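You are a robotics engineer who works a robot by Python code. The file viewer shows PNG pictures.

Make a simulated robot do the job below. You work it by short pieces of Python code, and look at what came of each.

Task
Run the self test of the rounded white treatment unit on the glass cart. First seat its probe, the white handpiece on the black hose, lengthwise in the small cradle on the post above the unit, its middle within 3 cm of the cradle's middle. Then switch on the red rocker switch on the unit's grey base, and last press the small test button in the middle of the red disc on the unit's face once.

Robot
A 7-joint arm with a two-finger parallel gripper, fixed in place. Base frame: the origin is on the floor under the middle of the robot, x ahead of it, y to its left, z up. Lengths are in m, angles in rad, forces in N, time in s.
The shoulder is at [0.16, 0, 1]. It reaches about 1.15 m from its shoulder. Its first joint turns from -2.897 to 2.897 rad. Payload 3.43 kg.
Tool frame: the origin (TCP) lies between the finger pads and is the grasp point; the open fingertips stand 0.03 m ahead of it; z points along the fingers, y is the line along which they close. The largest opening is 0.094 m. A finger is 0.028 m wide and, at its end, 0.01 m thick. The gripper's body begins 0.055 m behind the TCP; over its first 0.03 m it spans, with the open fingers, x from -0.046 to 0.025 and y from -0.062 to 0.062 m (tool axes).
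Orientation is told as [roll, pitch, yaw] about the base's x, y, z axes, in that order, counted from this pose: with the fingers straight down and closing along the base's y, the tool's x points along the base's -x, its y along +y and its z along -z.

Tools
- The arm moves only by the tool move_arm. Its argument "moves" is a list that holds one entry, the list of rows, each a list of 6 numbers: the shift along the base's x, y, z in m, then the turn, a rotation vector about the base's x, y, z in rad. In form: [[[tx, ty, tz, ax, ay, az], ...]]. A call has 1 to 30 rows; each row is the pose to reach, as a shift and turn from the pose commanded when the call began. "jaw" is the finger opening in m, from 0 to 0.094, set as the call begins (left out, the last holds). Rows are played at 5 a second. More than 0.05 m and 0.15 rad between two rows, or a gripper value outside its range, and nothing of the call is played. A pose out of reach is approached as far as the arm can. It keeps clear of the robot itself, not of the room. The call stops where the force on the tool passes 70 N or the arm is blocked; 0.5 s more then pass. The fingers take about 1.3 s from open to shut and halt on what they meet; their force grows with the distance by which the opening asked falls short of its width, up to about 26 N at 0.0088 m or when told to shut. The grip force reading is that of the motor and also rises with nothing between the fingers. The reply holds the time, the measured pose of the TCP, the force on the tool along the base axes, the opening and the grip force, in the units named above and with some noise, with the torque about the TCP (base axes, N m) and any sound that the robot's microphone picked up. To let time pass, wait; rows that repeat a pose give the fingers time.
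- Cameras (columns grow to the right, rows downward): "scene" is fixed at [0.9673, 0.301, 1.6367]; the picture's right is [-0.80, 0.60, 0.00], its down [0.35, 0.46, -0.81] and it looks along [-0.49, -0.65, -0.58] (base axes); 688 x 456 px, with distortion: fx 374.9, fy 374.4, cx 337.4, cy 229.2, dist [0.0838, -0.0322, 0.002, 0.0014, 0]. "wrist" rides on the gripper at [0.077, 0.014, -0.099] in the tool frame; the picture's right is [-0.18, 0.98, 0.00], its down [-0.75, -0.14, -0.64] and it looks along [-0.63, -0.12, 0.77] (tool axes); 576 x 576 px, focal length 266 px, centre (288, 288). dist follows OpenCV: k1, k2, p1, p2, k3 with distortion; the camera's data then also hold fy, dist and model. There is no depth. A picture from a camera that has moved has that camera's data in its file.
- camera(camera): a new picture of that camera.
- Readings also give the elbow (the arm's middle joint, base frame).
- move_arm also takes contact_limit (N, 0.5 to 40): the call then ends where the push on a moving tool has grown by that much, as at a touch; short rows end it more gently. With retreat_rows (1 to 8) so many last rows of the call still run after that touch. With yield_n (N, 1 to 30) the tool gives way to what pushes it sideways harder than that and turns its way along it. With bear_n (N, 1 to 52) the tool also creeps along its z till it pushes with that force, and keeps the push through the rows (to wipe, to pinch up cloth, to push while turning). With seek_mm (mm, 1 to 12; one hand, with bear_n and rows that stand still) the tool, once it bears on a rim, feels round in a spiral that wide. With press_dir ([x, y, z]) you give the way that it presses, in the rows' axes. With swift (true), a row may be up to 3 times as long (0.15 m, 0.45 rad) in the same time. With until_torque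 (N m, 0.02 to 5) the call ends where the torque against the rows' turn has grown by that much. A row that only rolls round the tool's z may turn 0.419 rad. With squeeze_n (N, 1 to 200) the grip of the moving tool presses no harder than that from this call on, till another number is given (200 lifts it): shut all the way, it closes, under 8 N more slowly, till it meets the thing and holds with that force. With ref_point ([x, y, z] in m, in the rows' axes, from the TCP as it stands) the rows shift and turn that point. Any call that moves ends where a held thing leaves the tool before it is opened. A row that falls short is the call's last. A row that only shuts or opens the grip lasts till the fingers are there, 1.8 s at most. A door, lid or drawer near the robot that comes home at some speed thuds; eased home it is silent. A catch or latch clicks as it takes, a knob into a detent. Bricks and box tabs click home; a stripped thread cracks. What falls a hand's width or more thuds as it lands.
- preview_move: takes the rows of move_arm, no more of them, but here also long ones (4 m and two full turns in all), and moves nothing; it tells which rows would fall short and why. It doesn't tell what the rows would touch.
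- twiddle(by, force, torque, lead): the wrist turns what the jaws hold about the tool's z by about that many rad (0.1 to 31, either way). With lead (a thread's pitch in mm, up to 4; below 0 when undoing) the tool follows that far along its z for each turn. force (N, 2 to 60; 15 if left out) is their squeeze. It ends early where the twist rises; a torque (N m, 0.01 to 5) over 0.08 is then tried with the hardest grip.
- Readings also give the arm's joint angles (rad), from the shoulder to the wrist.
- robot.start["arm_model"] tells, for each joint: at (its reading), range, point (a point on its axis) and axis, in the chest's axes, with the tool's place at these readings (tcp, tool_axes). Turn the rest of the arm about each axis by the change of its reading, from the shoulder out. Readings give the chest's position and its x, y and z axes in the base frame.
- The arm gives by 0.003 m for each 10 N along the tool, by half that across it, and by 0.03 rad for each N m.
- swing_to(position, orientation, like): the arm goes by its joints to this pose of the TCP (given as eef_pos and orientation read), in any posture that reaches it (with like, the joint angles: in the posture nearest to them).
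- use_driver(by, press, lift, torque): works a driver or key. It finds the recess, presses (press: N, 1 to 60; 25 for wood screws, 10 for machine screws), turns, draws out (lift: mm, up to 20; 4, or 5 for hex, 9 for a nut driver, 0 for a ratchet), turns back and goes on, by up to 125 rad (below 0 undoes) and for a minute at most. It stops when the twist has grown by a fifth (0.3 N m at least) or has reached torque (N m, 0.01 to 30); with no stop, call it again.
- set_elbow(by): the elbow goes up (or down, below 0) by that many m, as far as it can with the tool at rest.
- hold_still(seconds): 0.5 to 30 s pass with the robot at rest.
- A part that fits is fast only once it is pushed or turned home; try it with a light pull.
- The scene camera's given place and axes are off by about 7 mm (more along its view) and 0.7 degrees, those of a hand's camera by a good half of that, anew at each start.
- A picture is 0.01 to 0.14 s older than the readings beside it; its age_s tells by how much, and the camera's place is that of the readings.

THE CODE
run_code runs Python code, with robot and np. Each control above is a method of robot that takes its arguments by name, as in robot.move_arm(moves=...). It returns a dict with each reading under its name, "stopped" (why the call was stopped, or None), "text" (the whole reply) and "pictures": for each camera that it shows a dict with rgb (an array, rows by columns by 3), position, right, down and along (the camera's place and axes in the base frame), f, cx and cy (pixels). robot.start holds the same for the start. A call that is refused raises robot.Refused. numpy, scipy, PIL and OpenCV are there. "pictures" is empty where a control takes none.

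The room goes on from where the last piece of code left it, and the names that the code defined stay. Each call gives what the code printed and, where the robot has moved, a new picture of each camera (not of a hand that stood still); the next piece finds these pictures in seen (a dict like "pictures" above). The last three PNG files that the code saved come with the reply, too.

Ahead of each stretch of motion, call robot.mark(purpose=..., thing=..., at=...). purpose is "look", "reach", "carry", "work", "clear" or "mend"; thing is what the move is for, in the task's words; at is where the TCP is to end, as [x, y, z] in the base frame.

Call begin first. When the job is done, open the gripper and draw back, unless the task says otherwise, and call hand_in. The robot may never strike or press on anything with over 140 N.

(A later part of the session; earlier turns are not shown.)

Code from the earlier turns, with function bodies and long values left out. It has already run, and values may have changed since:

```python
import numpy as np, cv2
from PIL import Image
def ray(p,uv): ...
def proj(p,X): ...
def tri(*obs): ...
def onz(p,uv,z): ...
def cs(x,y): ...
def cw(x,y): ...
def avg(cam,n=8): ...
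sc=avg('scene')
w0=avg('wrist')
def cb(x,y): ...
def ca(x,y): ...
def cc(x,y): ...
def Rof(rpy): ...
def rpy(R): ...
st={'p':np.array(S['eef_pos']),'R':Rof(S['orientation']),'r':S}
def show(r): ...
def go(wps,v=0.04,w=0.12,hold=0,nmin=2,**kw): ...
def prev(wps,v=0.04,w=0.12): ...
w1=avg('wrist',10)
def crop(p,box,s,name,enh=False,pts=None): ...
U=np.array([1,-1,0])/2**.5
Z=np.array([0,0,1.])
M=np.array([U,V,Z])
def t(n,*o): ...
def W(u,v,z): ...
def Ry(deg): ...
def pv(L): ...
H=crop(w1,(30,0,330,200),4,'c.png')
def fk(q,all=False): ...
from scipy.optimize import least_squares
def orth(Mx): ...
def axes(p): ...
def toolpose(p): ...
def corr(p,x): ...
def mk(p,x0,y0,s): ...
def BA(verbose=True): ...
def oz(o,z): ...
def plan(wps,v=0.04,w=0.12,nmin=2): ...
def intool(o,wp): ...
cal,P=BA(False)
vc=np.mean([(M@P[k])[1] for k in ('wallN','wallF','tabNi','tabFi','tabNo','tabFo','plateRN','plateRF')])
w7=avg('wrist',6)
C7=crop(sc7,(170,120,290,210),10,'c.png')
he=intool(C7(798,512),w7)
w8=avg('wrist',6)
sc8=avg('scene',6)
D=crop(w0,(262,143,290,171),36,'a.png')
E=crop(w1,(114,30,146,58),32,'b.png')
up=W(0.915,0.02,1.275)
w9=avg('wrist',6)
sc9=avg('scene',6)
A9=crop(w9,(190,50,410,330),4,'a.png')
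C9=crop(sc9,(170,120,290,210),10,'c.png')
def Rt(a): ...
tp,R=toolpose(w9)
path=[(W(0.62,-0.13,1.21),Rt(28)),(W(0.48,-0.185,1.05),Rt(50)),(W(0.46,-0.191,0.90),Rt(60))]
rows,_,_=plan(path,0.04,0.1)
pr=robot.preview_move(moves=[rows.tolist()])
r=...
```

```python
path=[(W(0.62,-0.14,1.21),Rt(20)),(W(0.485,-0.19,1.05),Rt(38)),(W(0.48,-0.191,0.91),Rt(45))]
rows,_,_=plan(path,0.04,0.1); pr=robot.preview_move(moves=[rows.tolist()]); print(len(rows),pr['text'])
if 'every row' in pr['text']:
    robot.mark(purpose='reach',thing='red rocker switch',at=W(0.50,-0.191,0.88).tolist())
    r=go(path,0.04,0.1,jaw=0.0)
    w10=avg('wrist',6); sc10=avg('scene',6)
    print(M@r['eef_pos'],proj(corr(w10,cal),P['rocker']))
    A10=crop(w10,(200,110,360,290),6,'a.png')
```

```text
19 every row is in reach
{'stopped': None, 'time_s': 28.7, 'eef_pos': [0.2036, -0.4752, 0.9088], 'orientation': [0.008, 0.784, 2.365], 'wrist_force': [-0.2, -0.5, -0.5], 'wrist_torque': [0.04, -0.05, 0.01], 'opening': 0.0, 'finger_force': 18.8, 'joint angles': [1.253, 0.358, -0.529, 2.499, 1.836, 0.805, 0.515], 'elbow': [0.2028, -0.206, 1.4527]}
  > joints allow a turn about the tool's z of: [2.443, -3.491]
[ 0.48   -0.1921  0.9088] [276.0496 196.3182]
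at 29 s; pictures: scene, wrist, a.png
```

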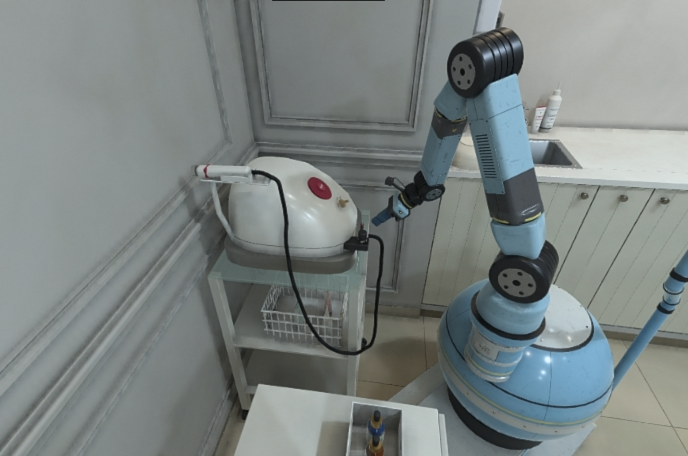

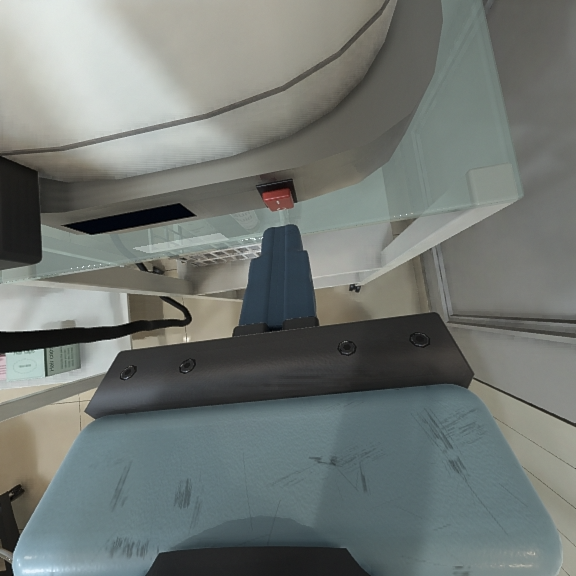

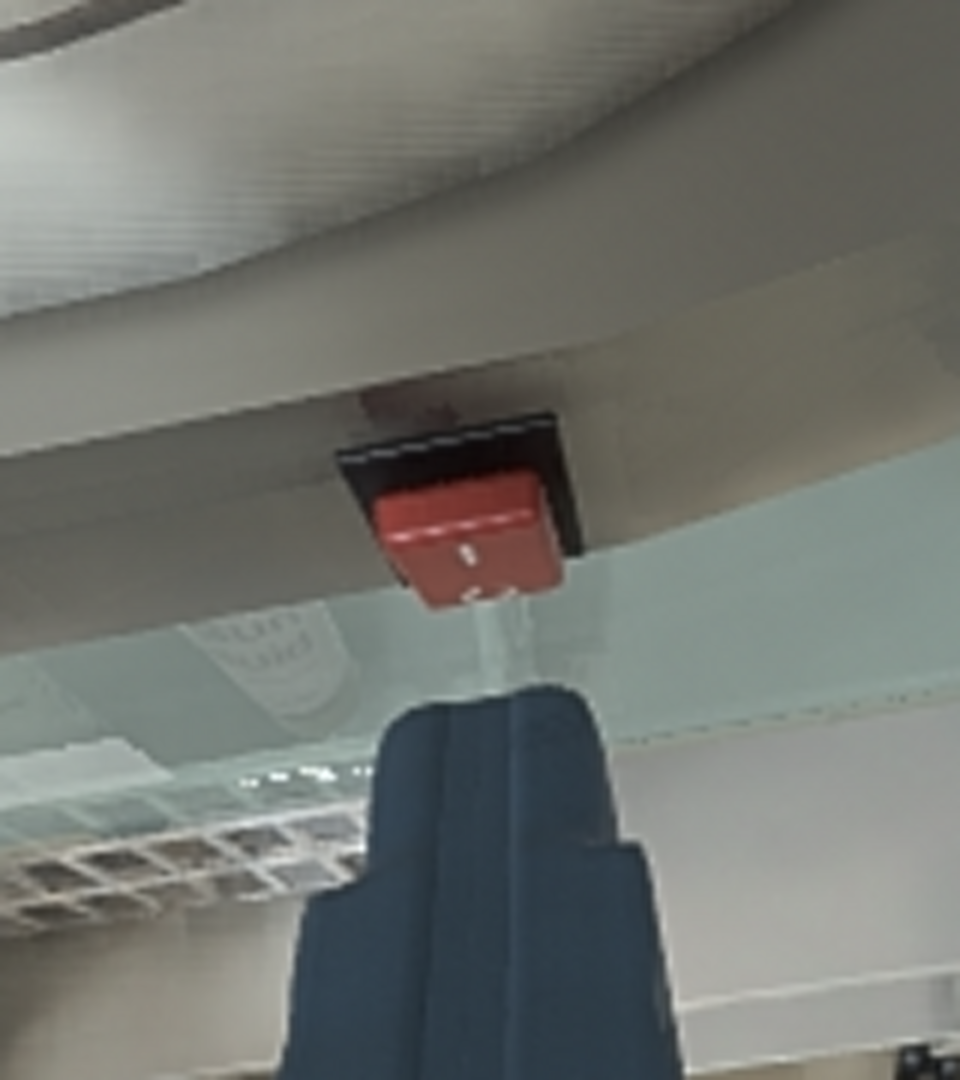

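```python
def tc(n,*o):
    X,e=tri(*[(corr(p,cal),uv) for p,uv in o]); print(n,M@X,e); return X
X=tc('top face',A10(457,506),E(425,408))
X=tc('top face',A10(457,506),E(425,408),D(465,470))
X1=tc('front top L',A10(383,540),E(545,295))
X2=tc('front top R',A10(540,513),E(232,385))
tc('bezel TR',A10(555,416),E(215,630),D(290,350))
for u in (0.535,0.537,0.539,0.541,0.543,0.546,0.55):
    out=[]
    for q in [(460,528),(467,553),(490,595),(555,416),(583,555)]:
        o,d=ray(corr(w10,cal),A10(*q)[1]); o=M@o;d=M@d; out.append((o+d*(u-o[0])/d[0])[1:])
    print(u,*out)
print(oz(A10(900,703),0.827),oz(A10(600,552),0.827),oz(A10(100,635),0.827),oz((w10,(523,196)),0.827))
tc('cart corner',(w10,(523,195)),H(66,238),(w0,(210,95)))
tp,R=toolpose(w10)
Bq=crop(sc,(350,215,376,245),32,'b.png',pts=[[X1],[X2]])
Aq=crop(w10,(248,170,312,240),14,'a.png',pts=[[tp+R@[0.0136,0,0.03]]])
print(M@tp,rpy(R),rpy(Rt(45)))
```

```text
top face [ 0.5403 -0.1907  0.8747] [0.0007, 0.0007]
top face [ 0.5405 -0.1914  0.8738] [0.0008, 0.0011, 0.001]
front top L [ 0.5378 -0.1824  0.8752] [0.0008, 0.0008]
front top R [ 0.5379 -0.1995  0.8749] [0.0007, 0.0007]
bezel TR [ 0.5443 -0.2042  0.8775] [0.003, 0.0015, 0.0043]
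0.535 [-0.1921  0.8823] [-0.1918  0.876 ] [-0.1924  0.8636] [-0.204   0.9017] [-0.2037  0.8702]
0.537 [-0.1916  0.8779] [-0.1913  0.8713] [-0.1919  0.8586] [-0.2039  0.8977] [-0.2036  0.8653]
0.539 [-0.1911  0.8734] [-0.1908  0.8667] [-0.1915  0.8536] [-0.2037  0.8938] [-0.2034  0.8605]
0.541 [-0.1906  0.8689] [-0.1903  0.862 ] [-0.191   0.8486] [-0.2036  0.8899] [-0.2032  0.8557]
0.543 [-0.1901  0.8645] [-0.1898  0.8574] [-0.1905  0.8436] [-0.2034  0.886 ] [-0.2031  0.8509]
0.546 [-0.1894  0.8578] [-0.189   0.8504] [-0.1897  0.8361] [-0.2032  0.8801] [-0.2028  0.8437]
0.55 [-0.1884  0.8488] [-0.188   0.8411] [-0.1887  0.826 ] [-0.2028  0.8723] [-0.2025  0.834 ]
[ 0.5255 -0.241   0.827 ] [ 0.5529 -0.2046  0.827 ] [ 0.5537 -0.1332  0.827 ] [ 0.5273 -0.3687  0.827 ]
cart corner [ 0.5281 -0.367   0.8261] [0.0021, 0.0025, 0.0006]
[ 0.481  -0.1937  0.909 ] [0.0068 0.7836 2.3599] [0.     0.7854 2.3562]
at 29 s; pictures: b.png, a.png
```

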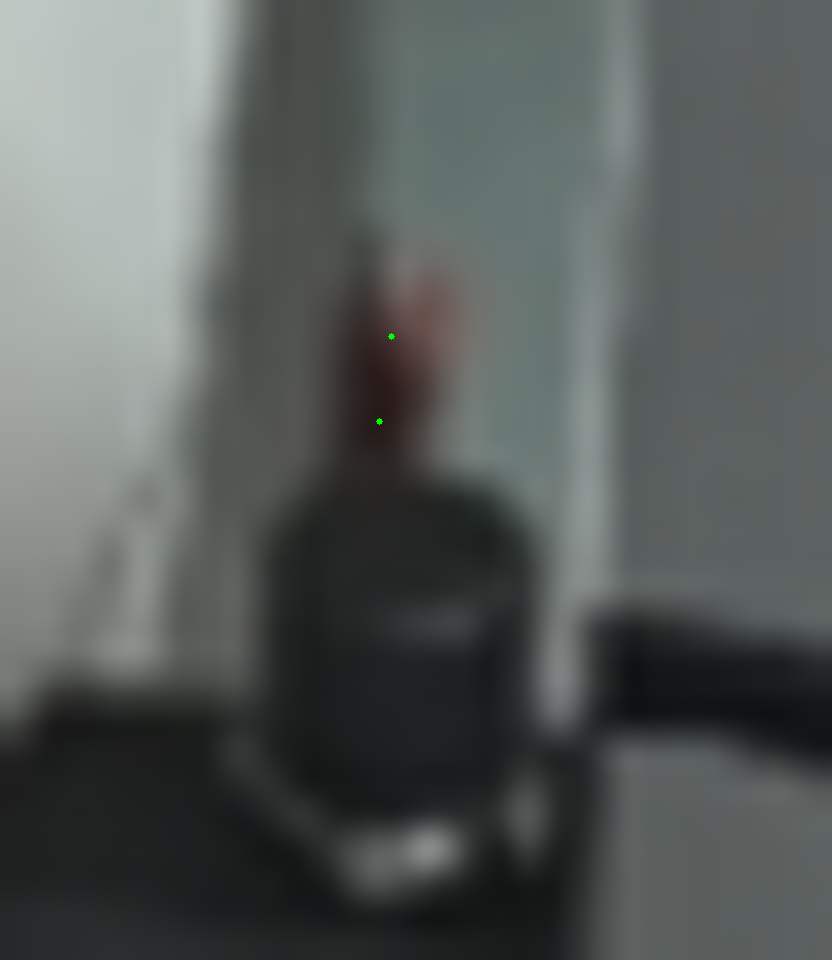

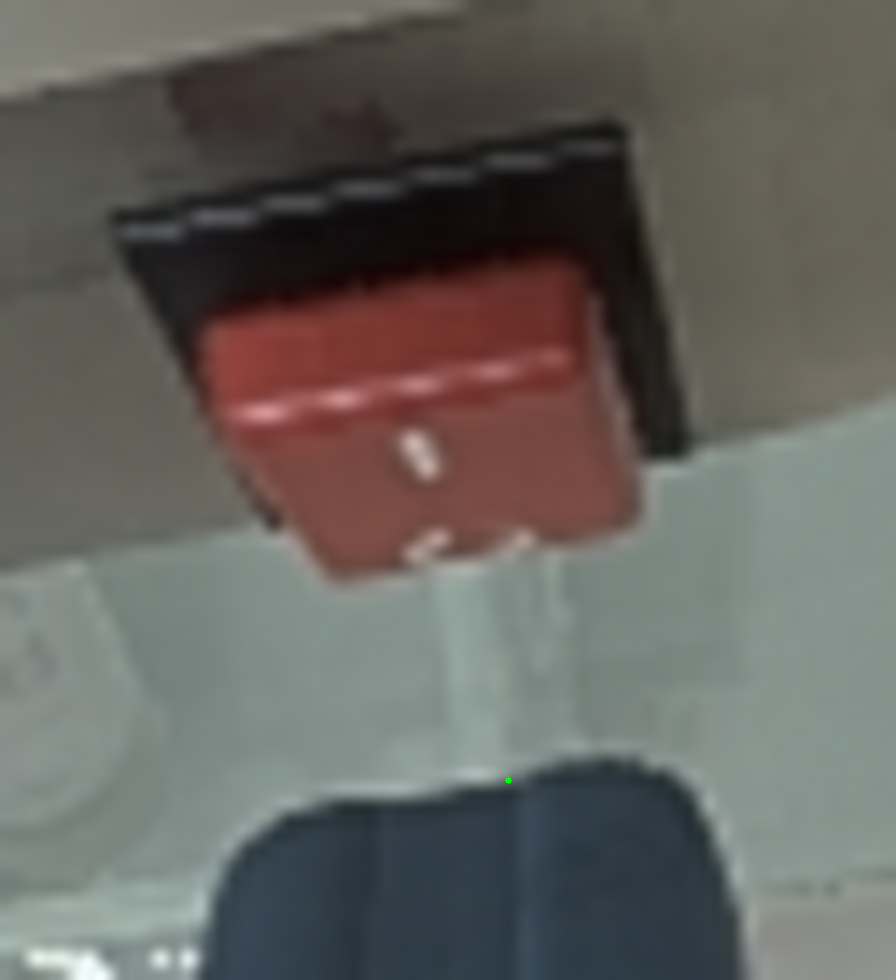

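```python
r=go([(W(0.487,-0.1892,0.886),None),(W(0.499,-0.189,0.8805),None)],v=0.015)
w11=avg('wrist',4); print(M@toolpose(w11)[0])
robot.mark(purpose='work',thing='red rocker switch',at=W(0.516,-0.191,0.88).tolist())
r=go([(W(0.518,-0.189,0.8805),None)],v=0.003,contact_limit=7)
print(M@r['eef_pos'],M@r['wrist_force'])
w12=avg('wrist',4)
A11=crop(w11,(240,170,320,260),11,'a.png')
A12=crop(w12,(240,170,320,260),11,'b.png')
```

```text
{'stopped': None, 'time_s': 29.9, 'eef_pos': [0.2202, -0.4884, 0.8791], 'orientation': [0.008, 0.784, 2.365], 'wrist_force': [0.9, -0.1, 0.1], 'wrist_torque': [-0.01, 0.03, 0.06], 'opening': 0.0, 'finger_force': 18.8, 'joint angles': [1.234, 0.449, -0.503, 2.482, 1.946, 0.836, 0.449], 'elbow': [0.2222, -0.2431, 1.432]}
  > joints allow a turn about the tool's z of: [2.618, -3.665]
[ 0.5009 -0.192   0.8801]
{'stopped': "stopped in row 5: the force on the tool changed by as much as was asked; the commanded pose now lies on the row's line, as far along as the tool got", 'time_s': 31.5, 'eef_pos': [0.2239, -0.492, 0.8809], 'orientation': [0.008, 0.78, 2.365], 'wrist_force': [-0.8, 1.7, -0.2], 'wrist_torque': [0.01, -0.01, -0.01], 'opening': 0.0, 'finger_force': 18.5, 'joint angles': [1.227, 0.45, -0.499, 2.473, 1.951, 0.829, 0.457], 'elbow': [0.2242, -0.2413, 1.4304]}
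  > joints allow a turn about the tool's z of: [2.618, -3.665]
  > heard: click
  > stopped in row 5: the force on the tool changed by as much as was asked; the commanded pose now lies on the row's line, as far along as the tool got
[ 0.5062 -0.1896  0.8809] [-1.7678  0.6364 -0.2   ]
at 31 s; pictures: scene, wrist, a.png, b.png
```

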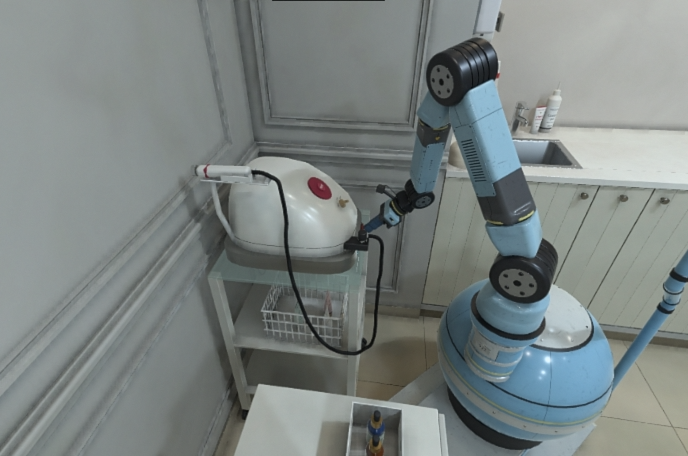

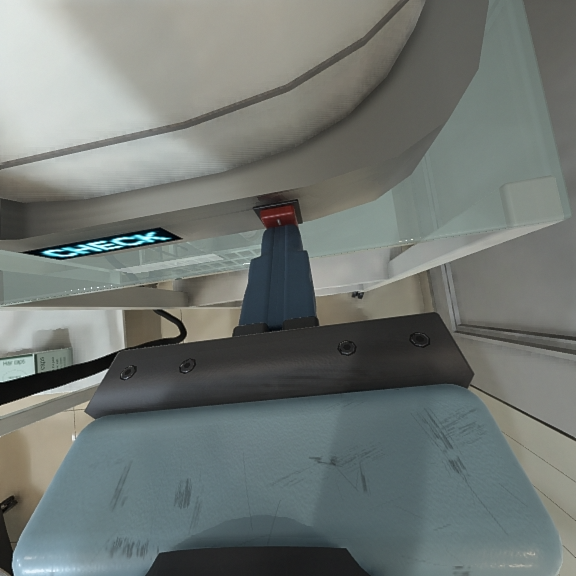

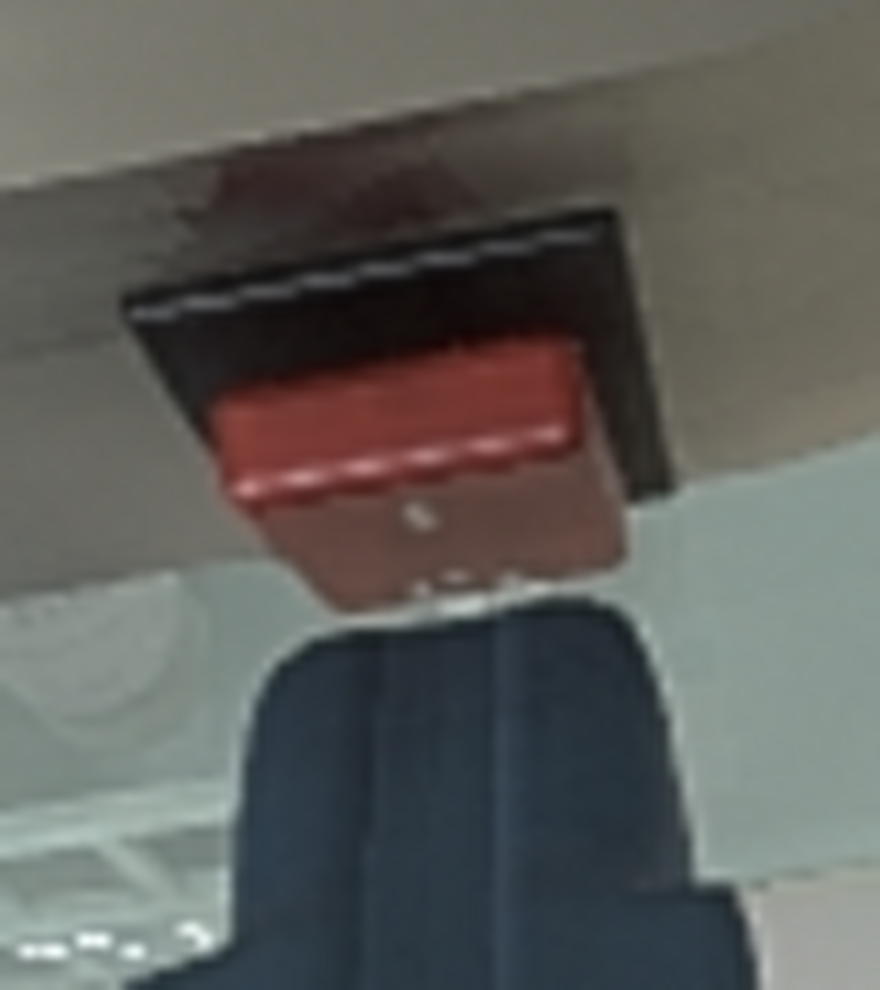

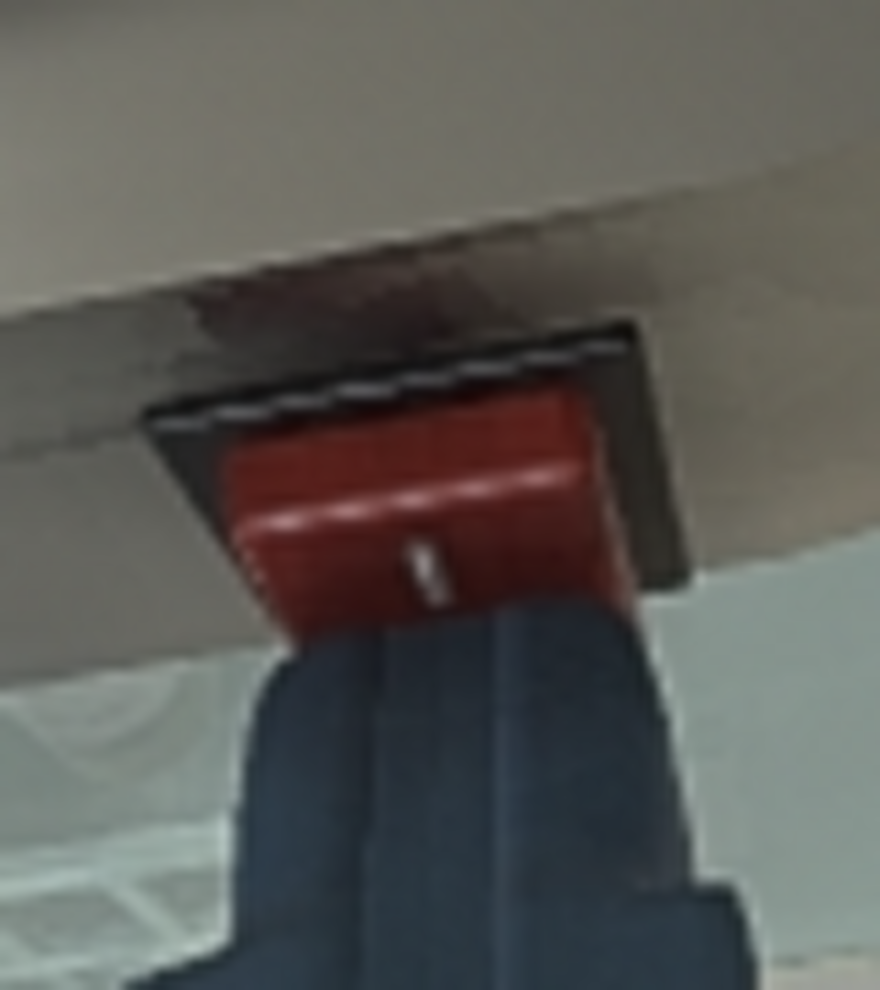

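```python
tc('band near',A9(262,368),C9(353,505)); tc('band far',A9(397,350),C9(385,455))
for n,q in dict(end=(425,915),headL=(186,65),headR=(383,24),bodyend=(305,140)).items(): print(n,oz(A9(*q),1.17))
# fit the red disc as a circle in three views
def contour(p,c,rad):
    a=p['rgb'].astype(np.float32); x0,y0=int(c[0]-rad),int(c[1]-rad)
    a=cv2.resize(a[y0:y0+2*rad,x0:x0+2*rad],None,fx=6,fy=6,interpolation=cv2.INTER_CUBIC)
    g=a[...,1]; m=(g<(np.percentile(g,8)+np.percentile(g,75))/2).astype(np.uint8)
    cs_,_=cv2.findContours(m,cv2.RETR_EXTERNAL,cv2.CHAIN_APPROX_NONE)
    cc_=[k for k in cs_ if cv2.pointPolygonTest(k,(rad*6.,rad*6.),False)>0][0]
    return (cc_[:,0]+.5)/6-.5+[x0,y0]
views=[(corr(p,cal),contour(p,c,rd)) for p,c,rd in [(sc,(319,188),17),(w0,(269,258),27),(w1,(175,154),42)]]
th=np.linspace(0,2*np.pi,90);dirs=np.c_[np.cos(th[::3]),np.sin(th[::3])]
def circ(x):
    n=np.array([-np.sin(x[3]),x[4],np.cos(x[3])]);n/=np.linalg.norm(n);e1=np.cross([0,1,0],n);e1/=np.linalg.norm(e1);e2=np.cross(n,e1)
    c=x[:3]+x[5]*(np.outer(np.cos(th),e1)+np.outer(np.sin(th),e2)); return np.vstack([c,c-n*x[6]])@M,n
def rs(x):
    c,_=circ(x); return np.concatenate([(proj(p,c)@dirs.T).max(0)-(k@dirs.T).max(0) for p,k in views]+[[(x[6]-0.004)/0.002]])
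s=least_squares(rs,[0.675,-0.11,1.06,0.6,0,0.04,0.004],x_scale=0.01); print(s.x,np.degrees(s.x[3]),np.std(s.fun))
n=circ(s.x)[1]; b=M@P['button']; print('button',b,'proud',(b-s.x[:3])@n,(b-s.x[:3])-n*((b-s.x[:3])@n))
import time
ims=[]
for i in range(4):
    time.sleep(0.3); ims.append(robot.camera(camera='wrist')['pictures']['wrist']['rgb'][215:275,10:200])
Image.fromarray(np.vstack(ims)).resize((760,960),Image.BICUBIC).save('a.png')
```

```text
band near [0.9565 0.0369 1.173 ] [0.0009, 0.0009]
band far [0.9568 0.0134 1.1764] [0.0011, 0.0011]
end [0.8311 0.0228 1.17  ]
headL [0.9967 0.0395 1.17  ]
headR [0.9973 0.0094 1.17  ]
bodyend [0.9854 0.0234 1.17  ]
[ 0.6746 -0.1097  1.0588  0.6443  0.0193  0.0445  0.0039] 36.913233233994646 0.18397512872014335
button [ 0.6703 -0.1096  1.0655] proud 0.007947023777343045 [ 0.0004 -0.0001  0.0003]
at 31 s; pictures: a.png
```

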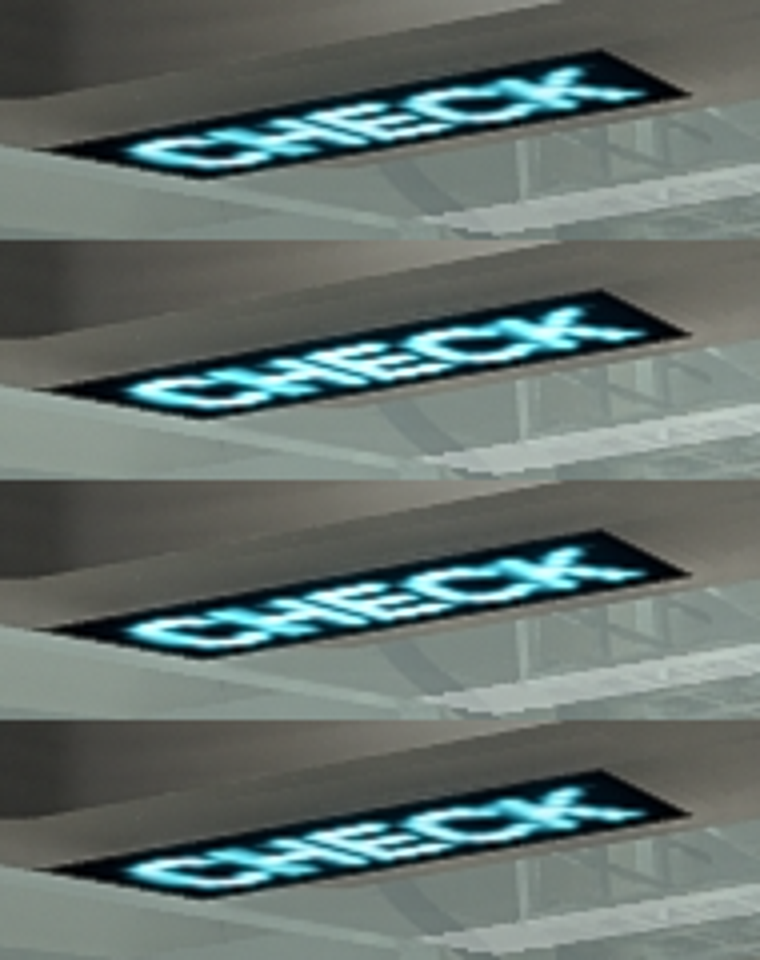

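```python
path=[(W(0.482,-0.19,0.905),Rt(45)),(W(0.47,-0.182,0.985),Rt(43))]
prev(path,0.025)
robot.mark(purpose='clear',thing='red rocker switch',at=path[-1][0].tolist())
r=go(path,0.025)
w13=avg('wrist',6)
A13=crop(w13,(90,170,330,280),5,'a.png')
```

```text
6 every row is in reach
{'stopped': None, 'time_s': 33.1, 'eef_pos': [0.2032, -0.4615, 0.9843], 'orientation': [-0.001, 0.758, 2.354], 'wrist_force': [0.7, -0.6, 0.4], 'wrist_torque': [0.01, -0.01, 0.01], 'opening': 0.0, 'finger_force': 18.8, 'joint angles': [1.201, 0.134, -0.553, 2.48, 1.536, 0.661, 0.85], 'elbow': [0.1782, -0.1038, 1.4897]}
  > joints allow a turn about the tool's z of: [2.094, -3.84]
at 33 s; pictures: scene, wrist, a.png
```

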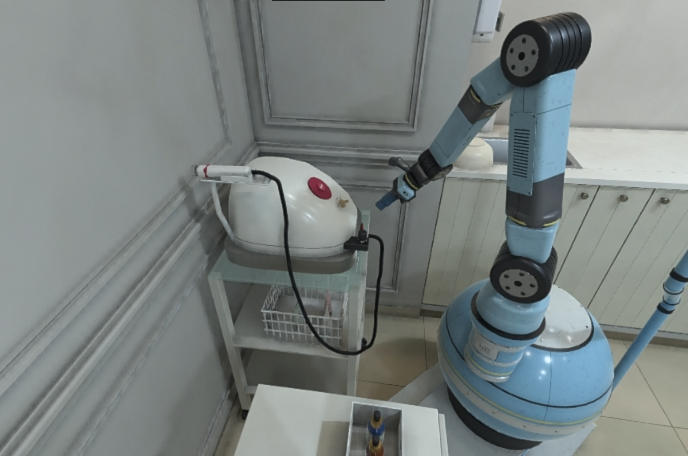

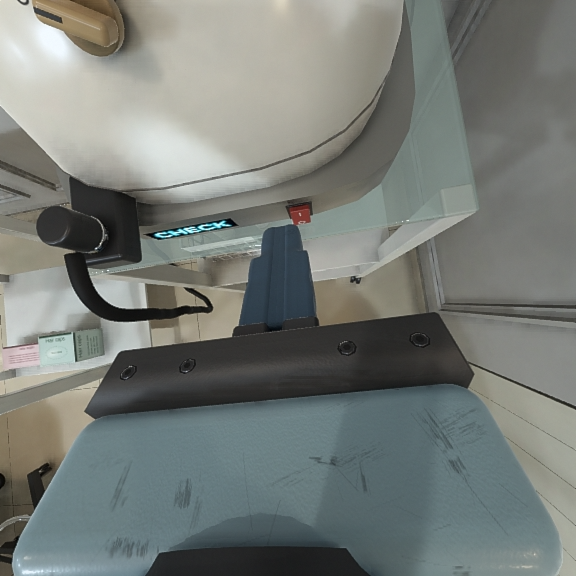

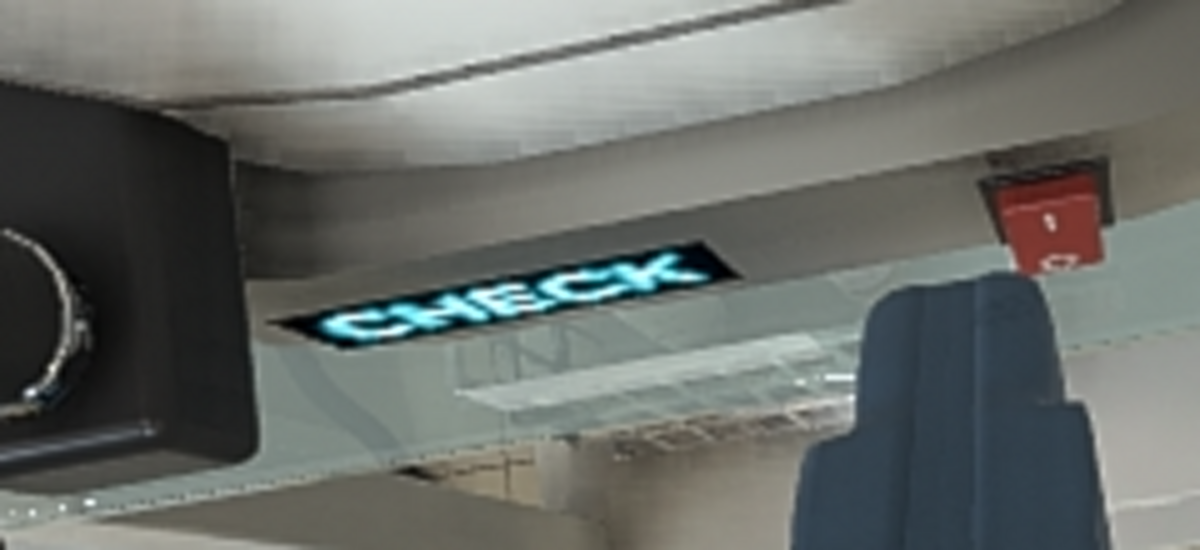

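```python
r=robot.hold_still(seconds=3); show(r)
w14=avg('wrist',4)
crop(w14,(90,170,330,280),5,'a.png')
```

```text
{'stopped': None, 'time_s': 36.1, 'eef_pos': [0.2031, -0.4619, 0.9843], 'orientation': [-0.001, 0.758, 2.355], 'wrist_force': [0.3, -0.2, 0.3], 'wrist_torque': [0.02, -0.01, -0.01], 'opening': 0.0, 'finger_force': 18.7, 'joint angles': [1.201, 0.136, -0.555, 2.48, 1.536, 0.663, 0.85], 'elbow': [0.1763, -0.1082, 1.4907]}
  > mean force: [0.11, 0.01, 0.03]
at 36 s; pictures: scene, wrist, a.png
```

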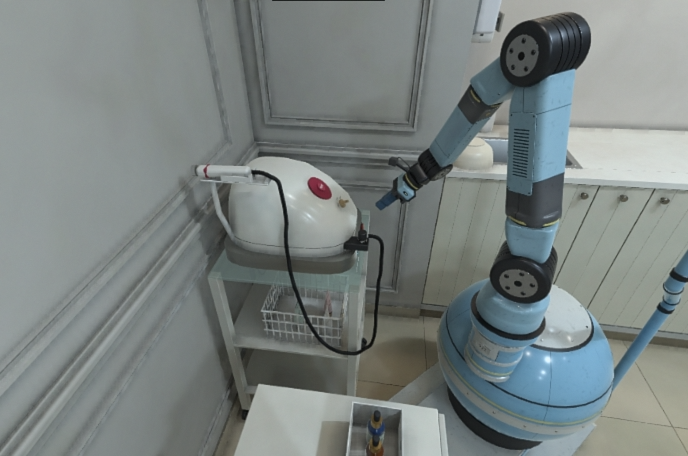

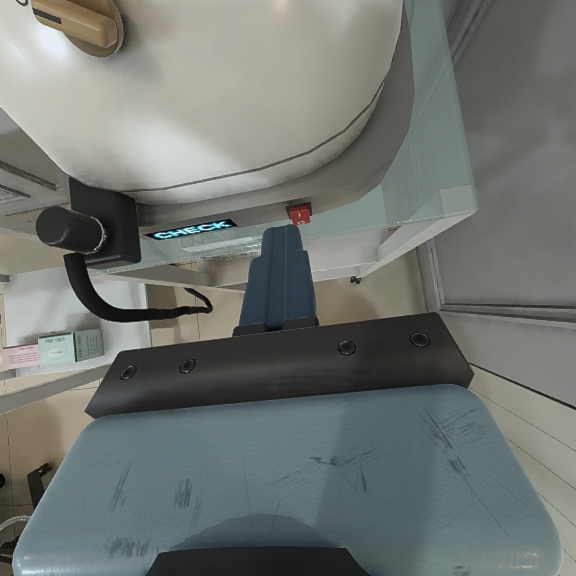

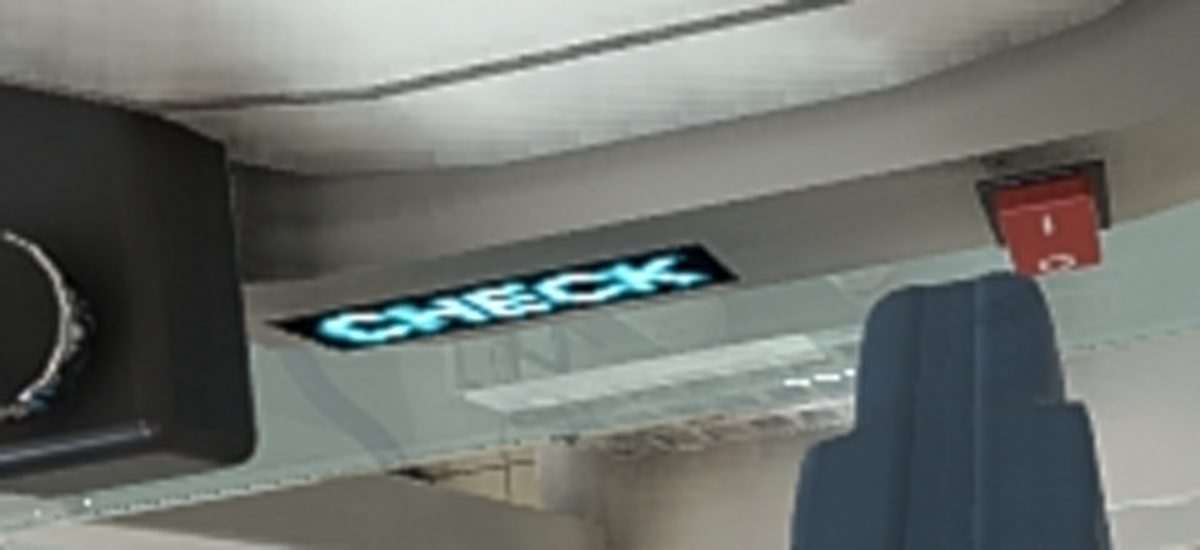

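```python
Rb=Rt(37); nb=-Rb[:,2]; Bt=P['button']
path=[(W(0.51,-0.155,1.10),Rt(40)),(W(0.60,-0.115,1.135),Rb),(Bt+nb*0.046,Rb)]
prev(path,0.035)
robot.mark(purpose='reach',thing='test button',at=(Bt+nb*0.046).tolist())
r=go(path,0.035)
w15=avg('wrist',6); sc15=avg('scene',6)
tp,R=toolpose(w15); print(R.T@(Bt-tp), Rof(r['orientation']).T@(Bt-r['eef_pos']))
A15=crop(corr(w15,cal),(180,100,380,300),5,'a.png',pts=[[Bt],[tp+R@[0,0,0.046]]])
B15=crop(sc15,(290,140,370,220),12,'b.png')
```

```text
10 every row is in reach
{'stopped': None, 'time_s': 38.6, 'eef_pos': [0.3785, -0.5339, 1.101], 'orientation': [-0.005, 0.648, 2.347], 'wrist_force': [0.4, 0.3, 0.0], 'wrist_torque': [0.04, -0.01, -0.01], 'opening': 0.0, 'finger_force': 19.2, 'joint angles': [1.004, 0.087, -0.298, 2.122, 0.78, 0.473, 2.016], 'elbow': [0.1946, -0.0775, 1.495]}
  > joints allow a turn about the tool's z of: [1.047, -5.061]
[-0.0017 -0.0009  0.043 ] [-0.0014 -0.0003  0.0435]
at 39 s; pictures: scene, wrist, a.png, b.png
```

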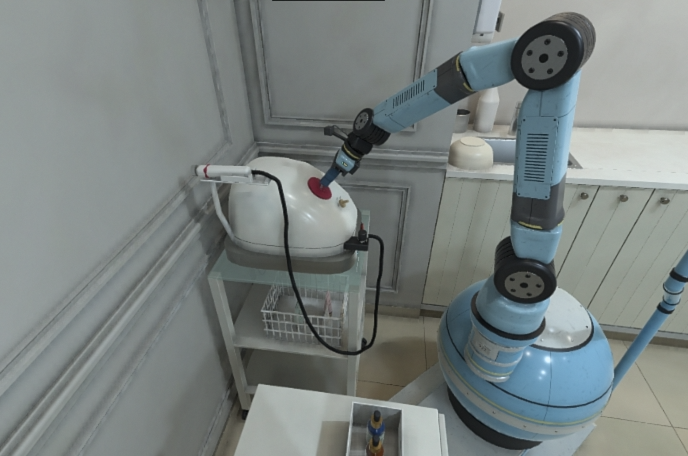

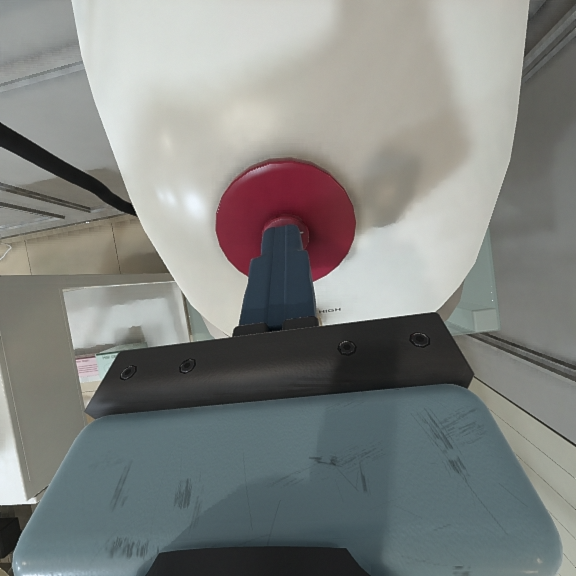

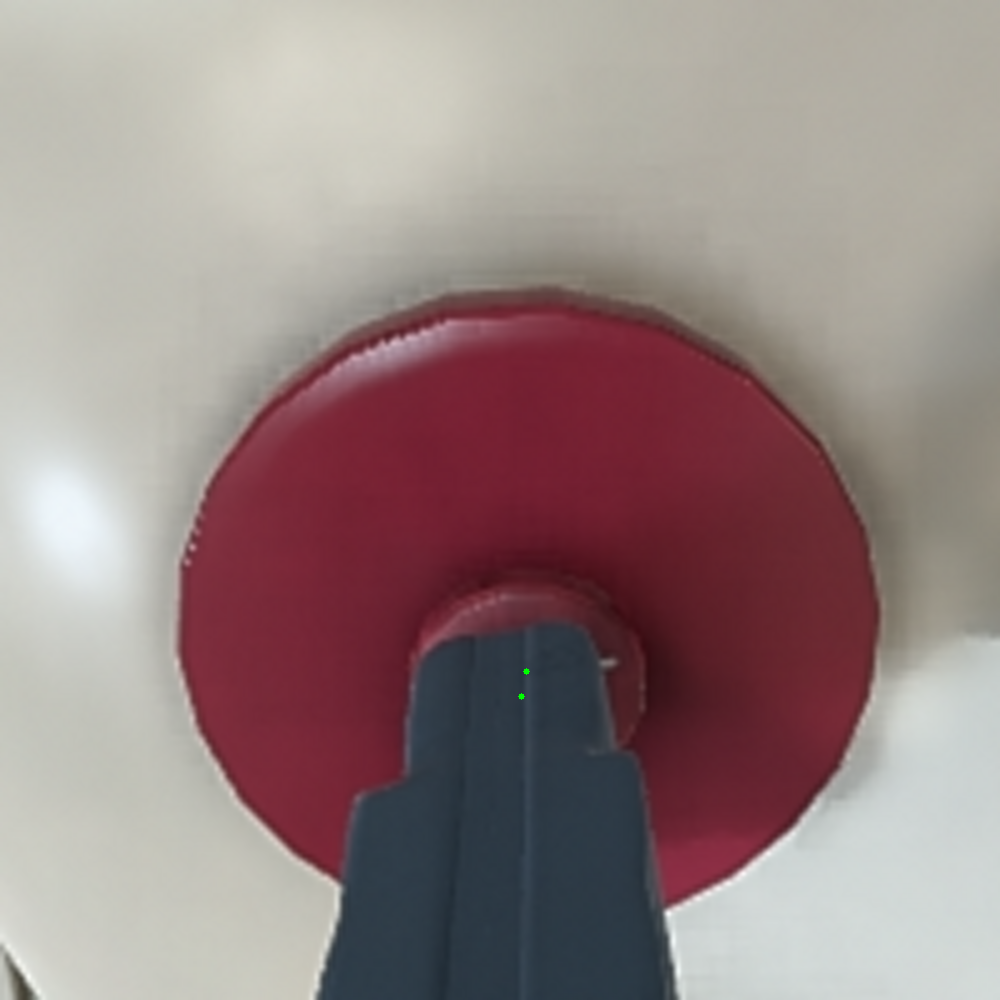

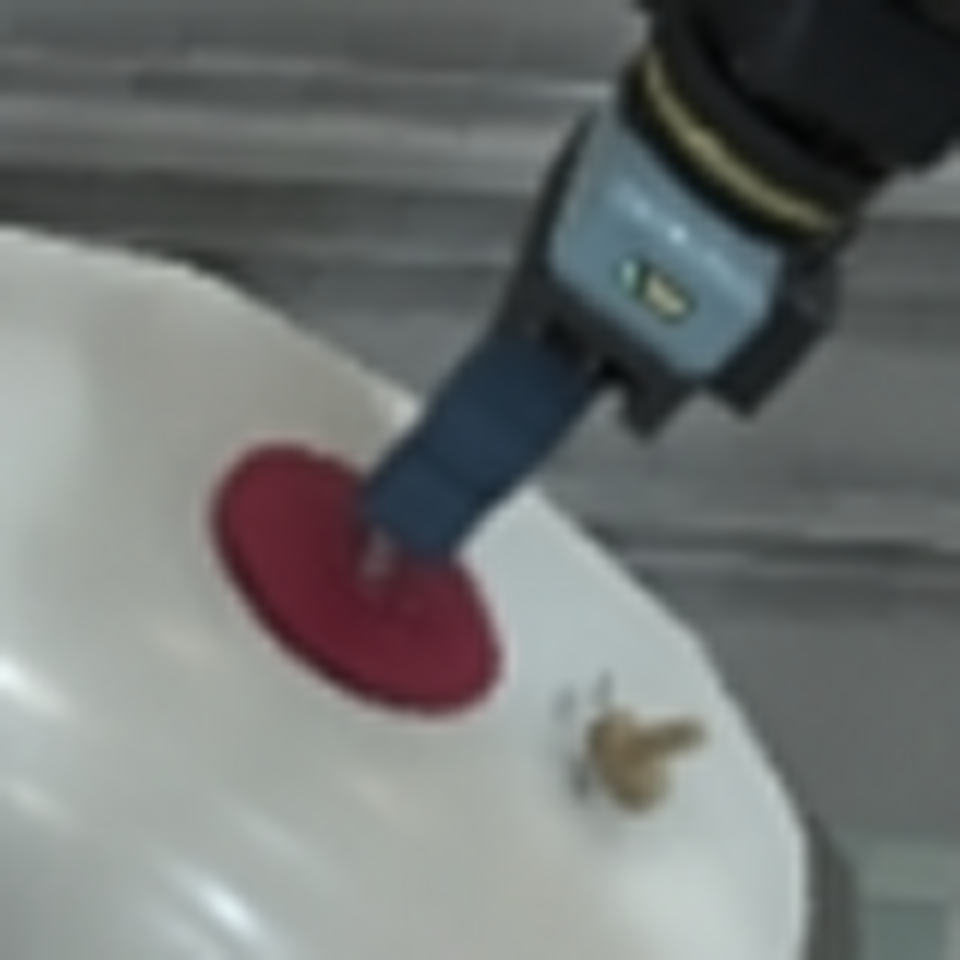

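```python
robot.mark(purpose='work',thing='test button',at=(Bt+nb*0.025).tolist())
lat=Rb@np.array([-0.001,0,0])
ds=[0.004,0.008,0.011]+list(np.arange(0.013,0.0261,0.002))
rows=[list(-nb*d+lat)+[0,0,0] for d in ds]
rows+=[list(-nb*(ds[-1]-k)+lat)+[0,0,0] for k in (0.008,0.022,0.04)]
r=robot.move_arm(moves=[rows],contact_limit=12,retreat_rows=3); show(r)
st['p']=np.array(r['eef_pos']); st['R']=Rof(r['orientation']); st['r']=r
print(st['R'].T@(Bt-st['p']))
w16=avg('wrist',4)
```

```text
{'stopped': None, 'time_s': 41.9, 'eef_pos': [0.3653, -0.5214, 1.1193], 'orientation': [-0.007, 0.649, 2.348], 'wrist_force': [0.1, -0.4, -0.1], 'wrist_torque': [0.01, -0.04, -0.03], 'opening': 0.0, 'finger_force': 19.0, 'joint angles': [0.995, 0.037, -0.319, 2.131, 0.712, 0.503, 2.07], 'elbow': [0.1809, -0.0544, 1.4966]}
  > joints allow a turn about the tool's z of: [0.873, -5.061]
  > a touch in row 9; it went on from row 11
  > heard: click, click
[ 0.002  -0.0006  0.069 ]
at 42 s; pictures: scene, wrist
```

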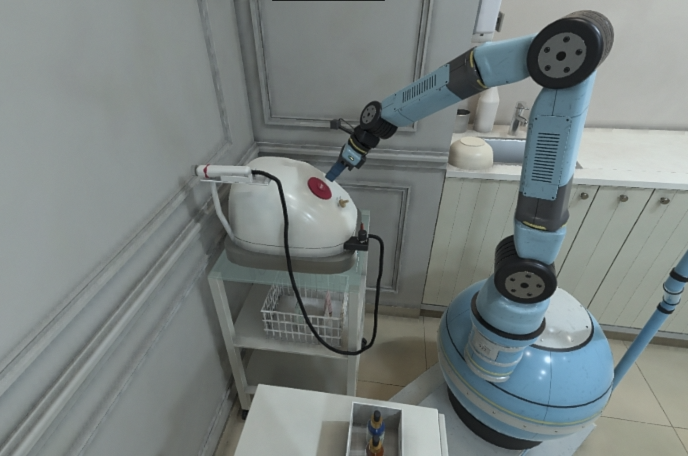

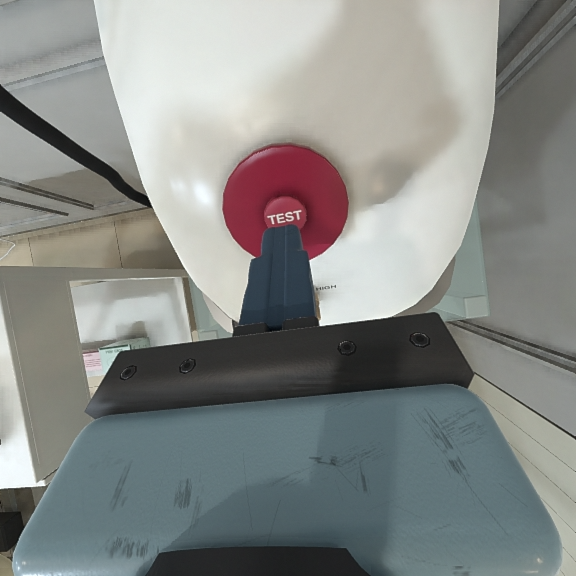

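```python
path=[(W(0.55,-0.12,1.145),Rt(38)),(W(0.405,-0.135,1.11),Rt(41))]
prev(path,0.035)
robot.mark(purpose='clear',thing='treatment unit',at=path[-1][0].tolist())
r=go(path,0.035,jaw=0.094)
w17=avg('wrist',6); sc17=avg('scene',6)
crop(w17,(170,170,380,280),6,'a.png')
crop(sc17,(180,130,400,300),5,'b.png')
```

```text
8 every row is in reach
{'stopped': None, 'time_s': 43.9, 'eef_pos': [0.1924, -0.381, 1.1101], 'orientation': [0.007, 0.716, 2.36], 'wrist_force': [0.5, -0.9, 0.1], 'wrist_torque': [0.04, -0.04, 0.02], 'opening': 0.0941, 'finger_force': 0.0, 'joint angles': [1.073, -0.335, -0.574, 2.468, 0.681, 0.574, 1.751], 'elbow': [0.0788, 0.1028, 1.4833]}
  > joints allow a turn about the tool's z of: [1.396, -0.698]
at 44 s; pictures: scene, wrist, a.png, b.png
```

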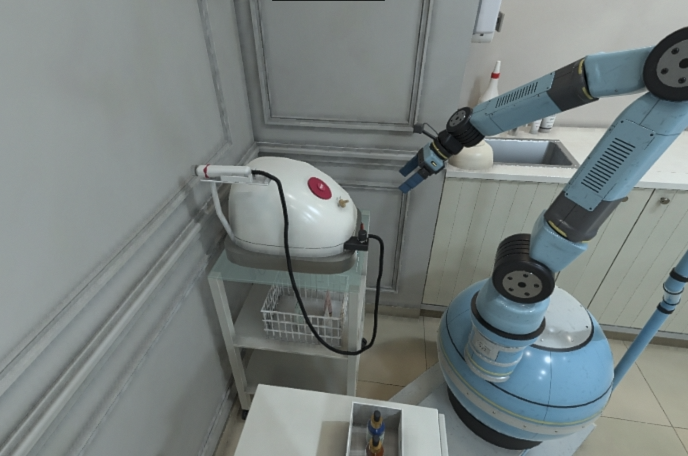

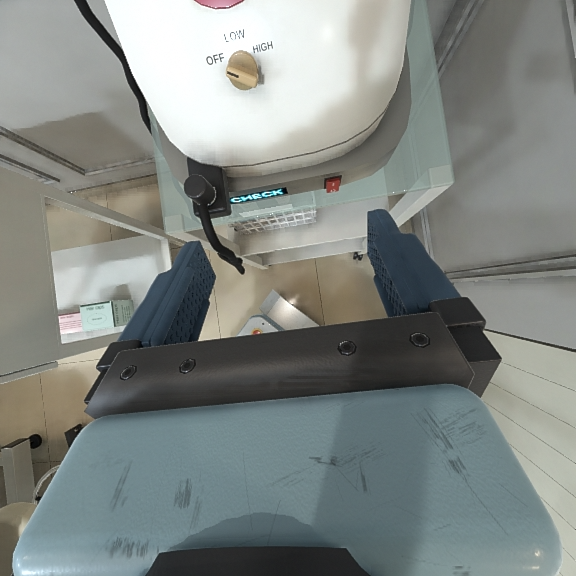

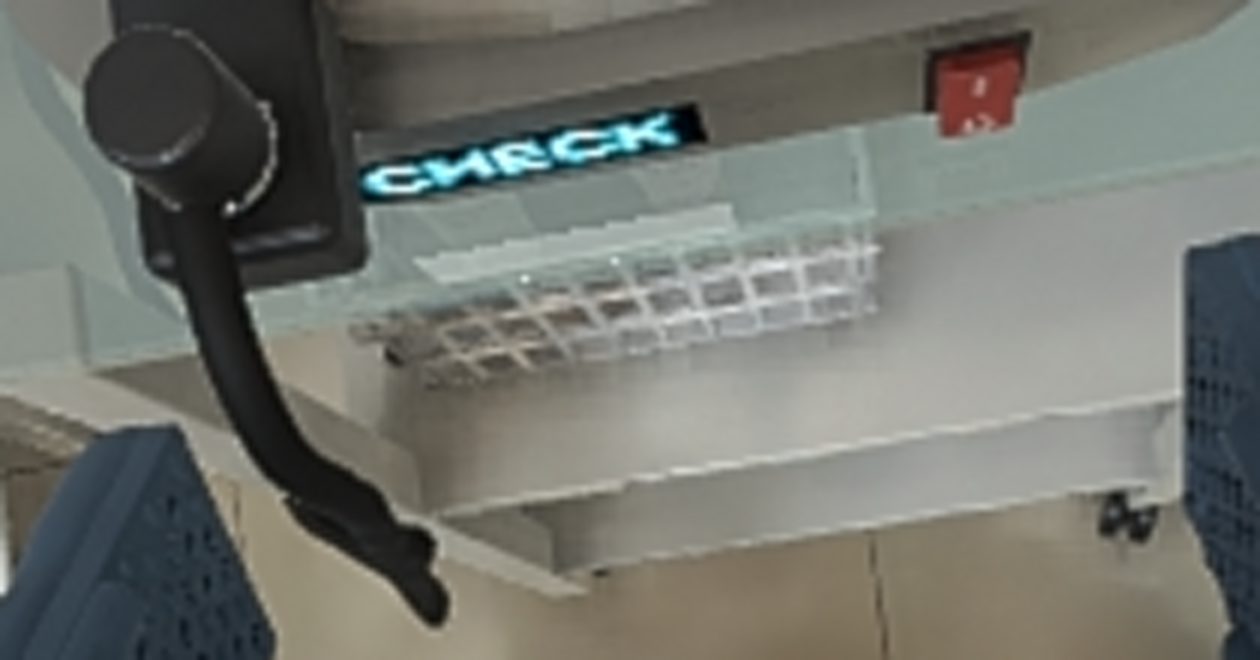

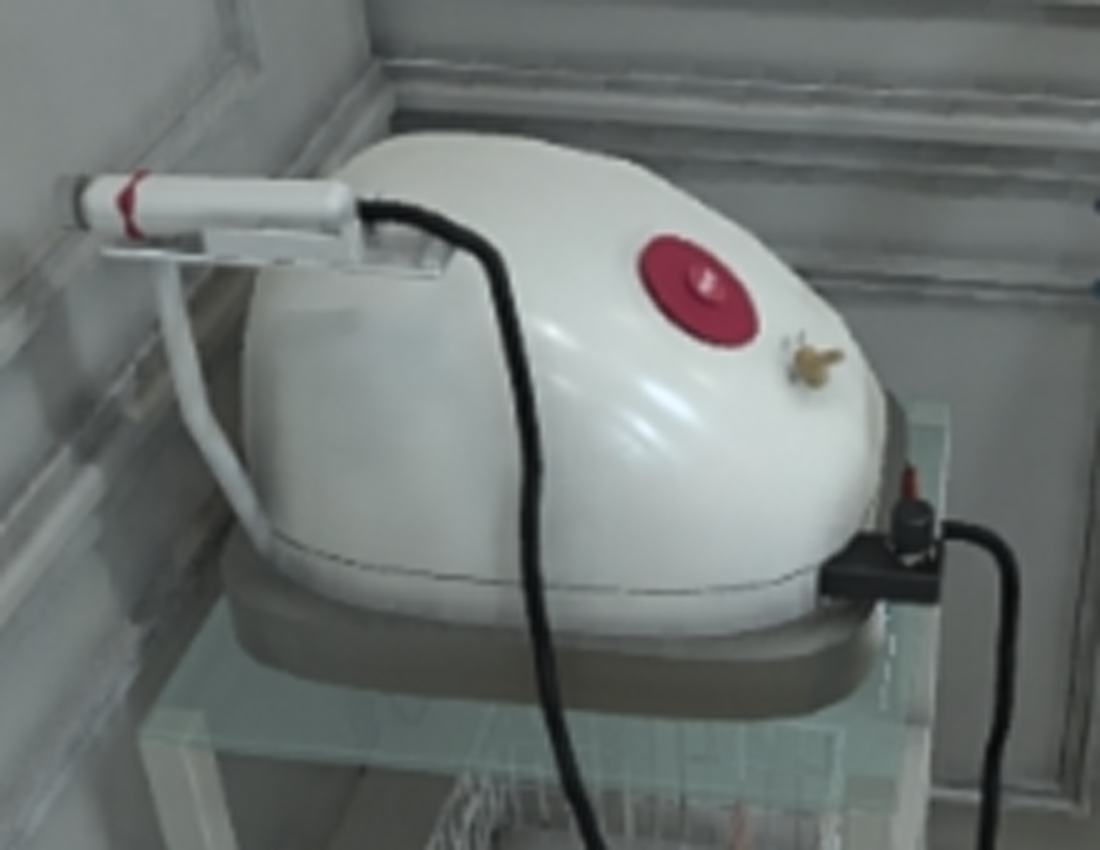

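```python
ims=[]
for s_ in (2,3,5):
    r=robot.hold_still(seconds=s_); print(r['time_s'],[l for l in r['text'].split('\n') if 'heard' in l])
    ims.append(avg('wrist',3)['rgb'][170:215,200:360])
Image.fromarray(np.vstack(ims)).resize((960,810),Image.BICUBIC).save('a.png')
```

```text
45.9 []
48.9 []
53.9 []
at 54 s; pictures: scene, wrist, a.png
```

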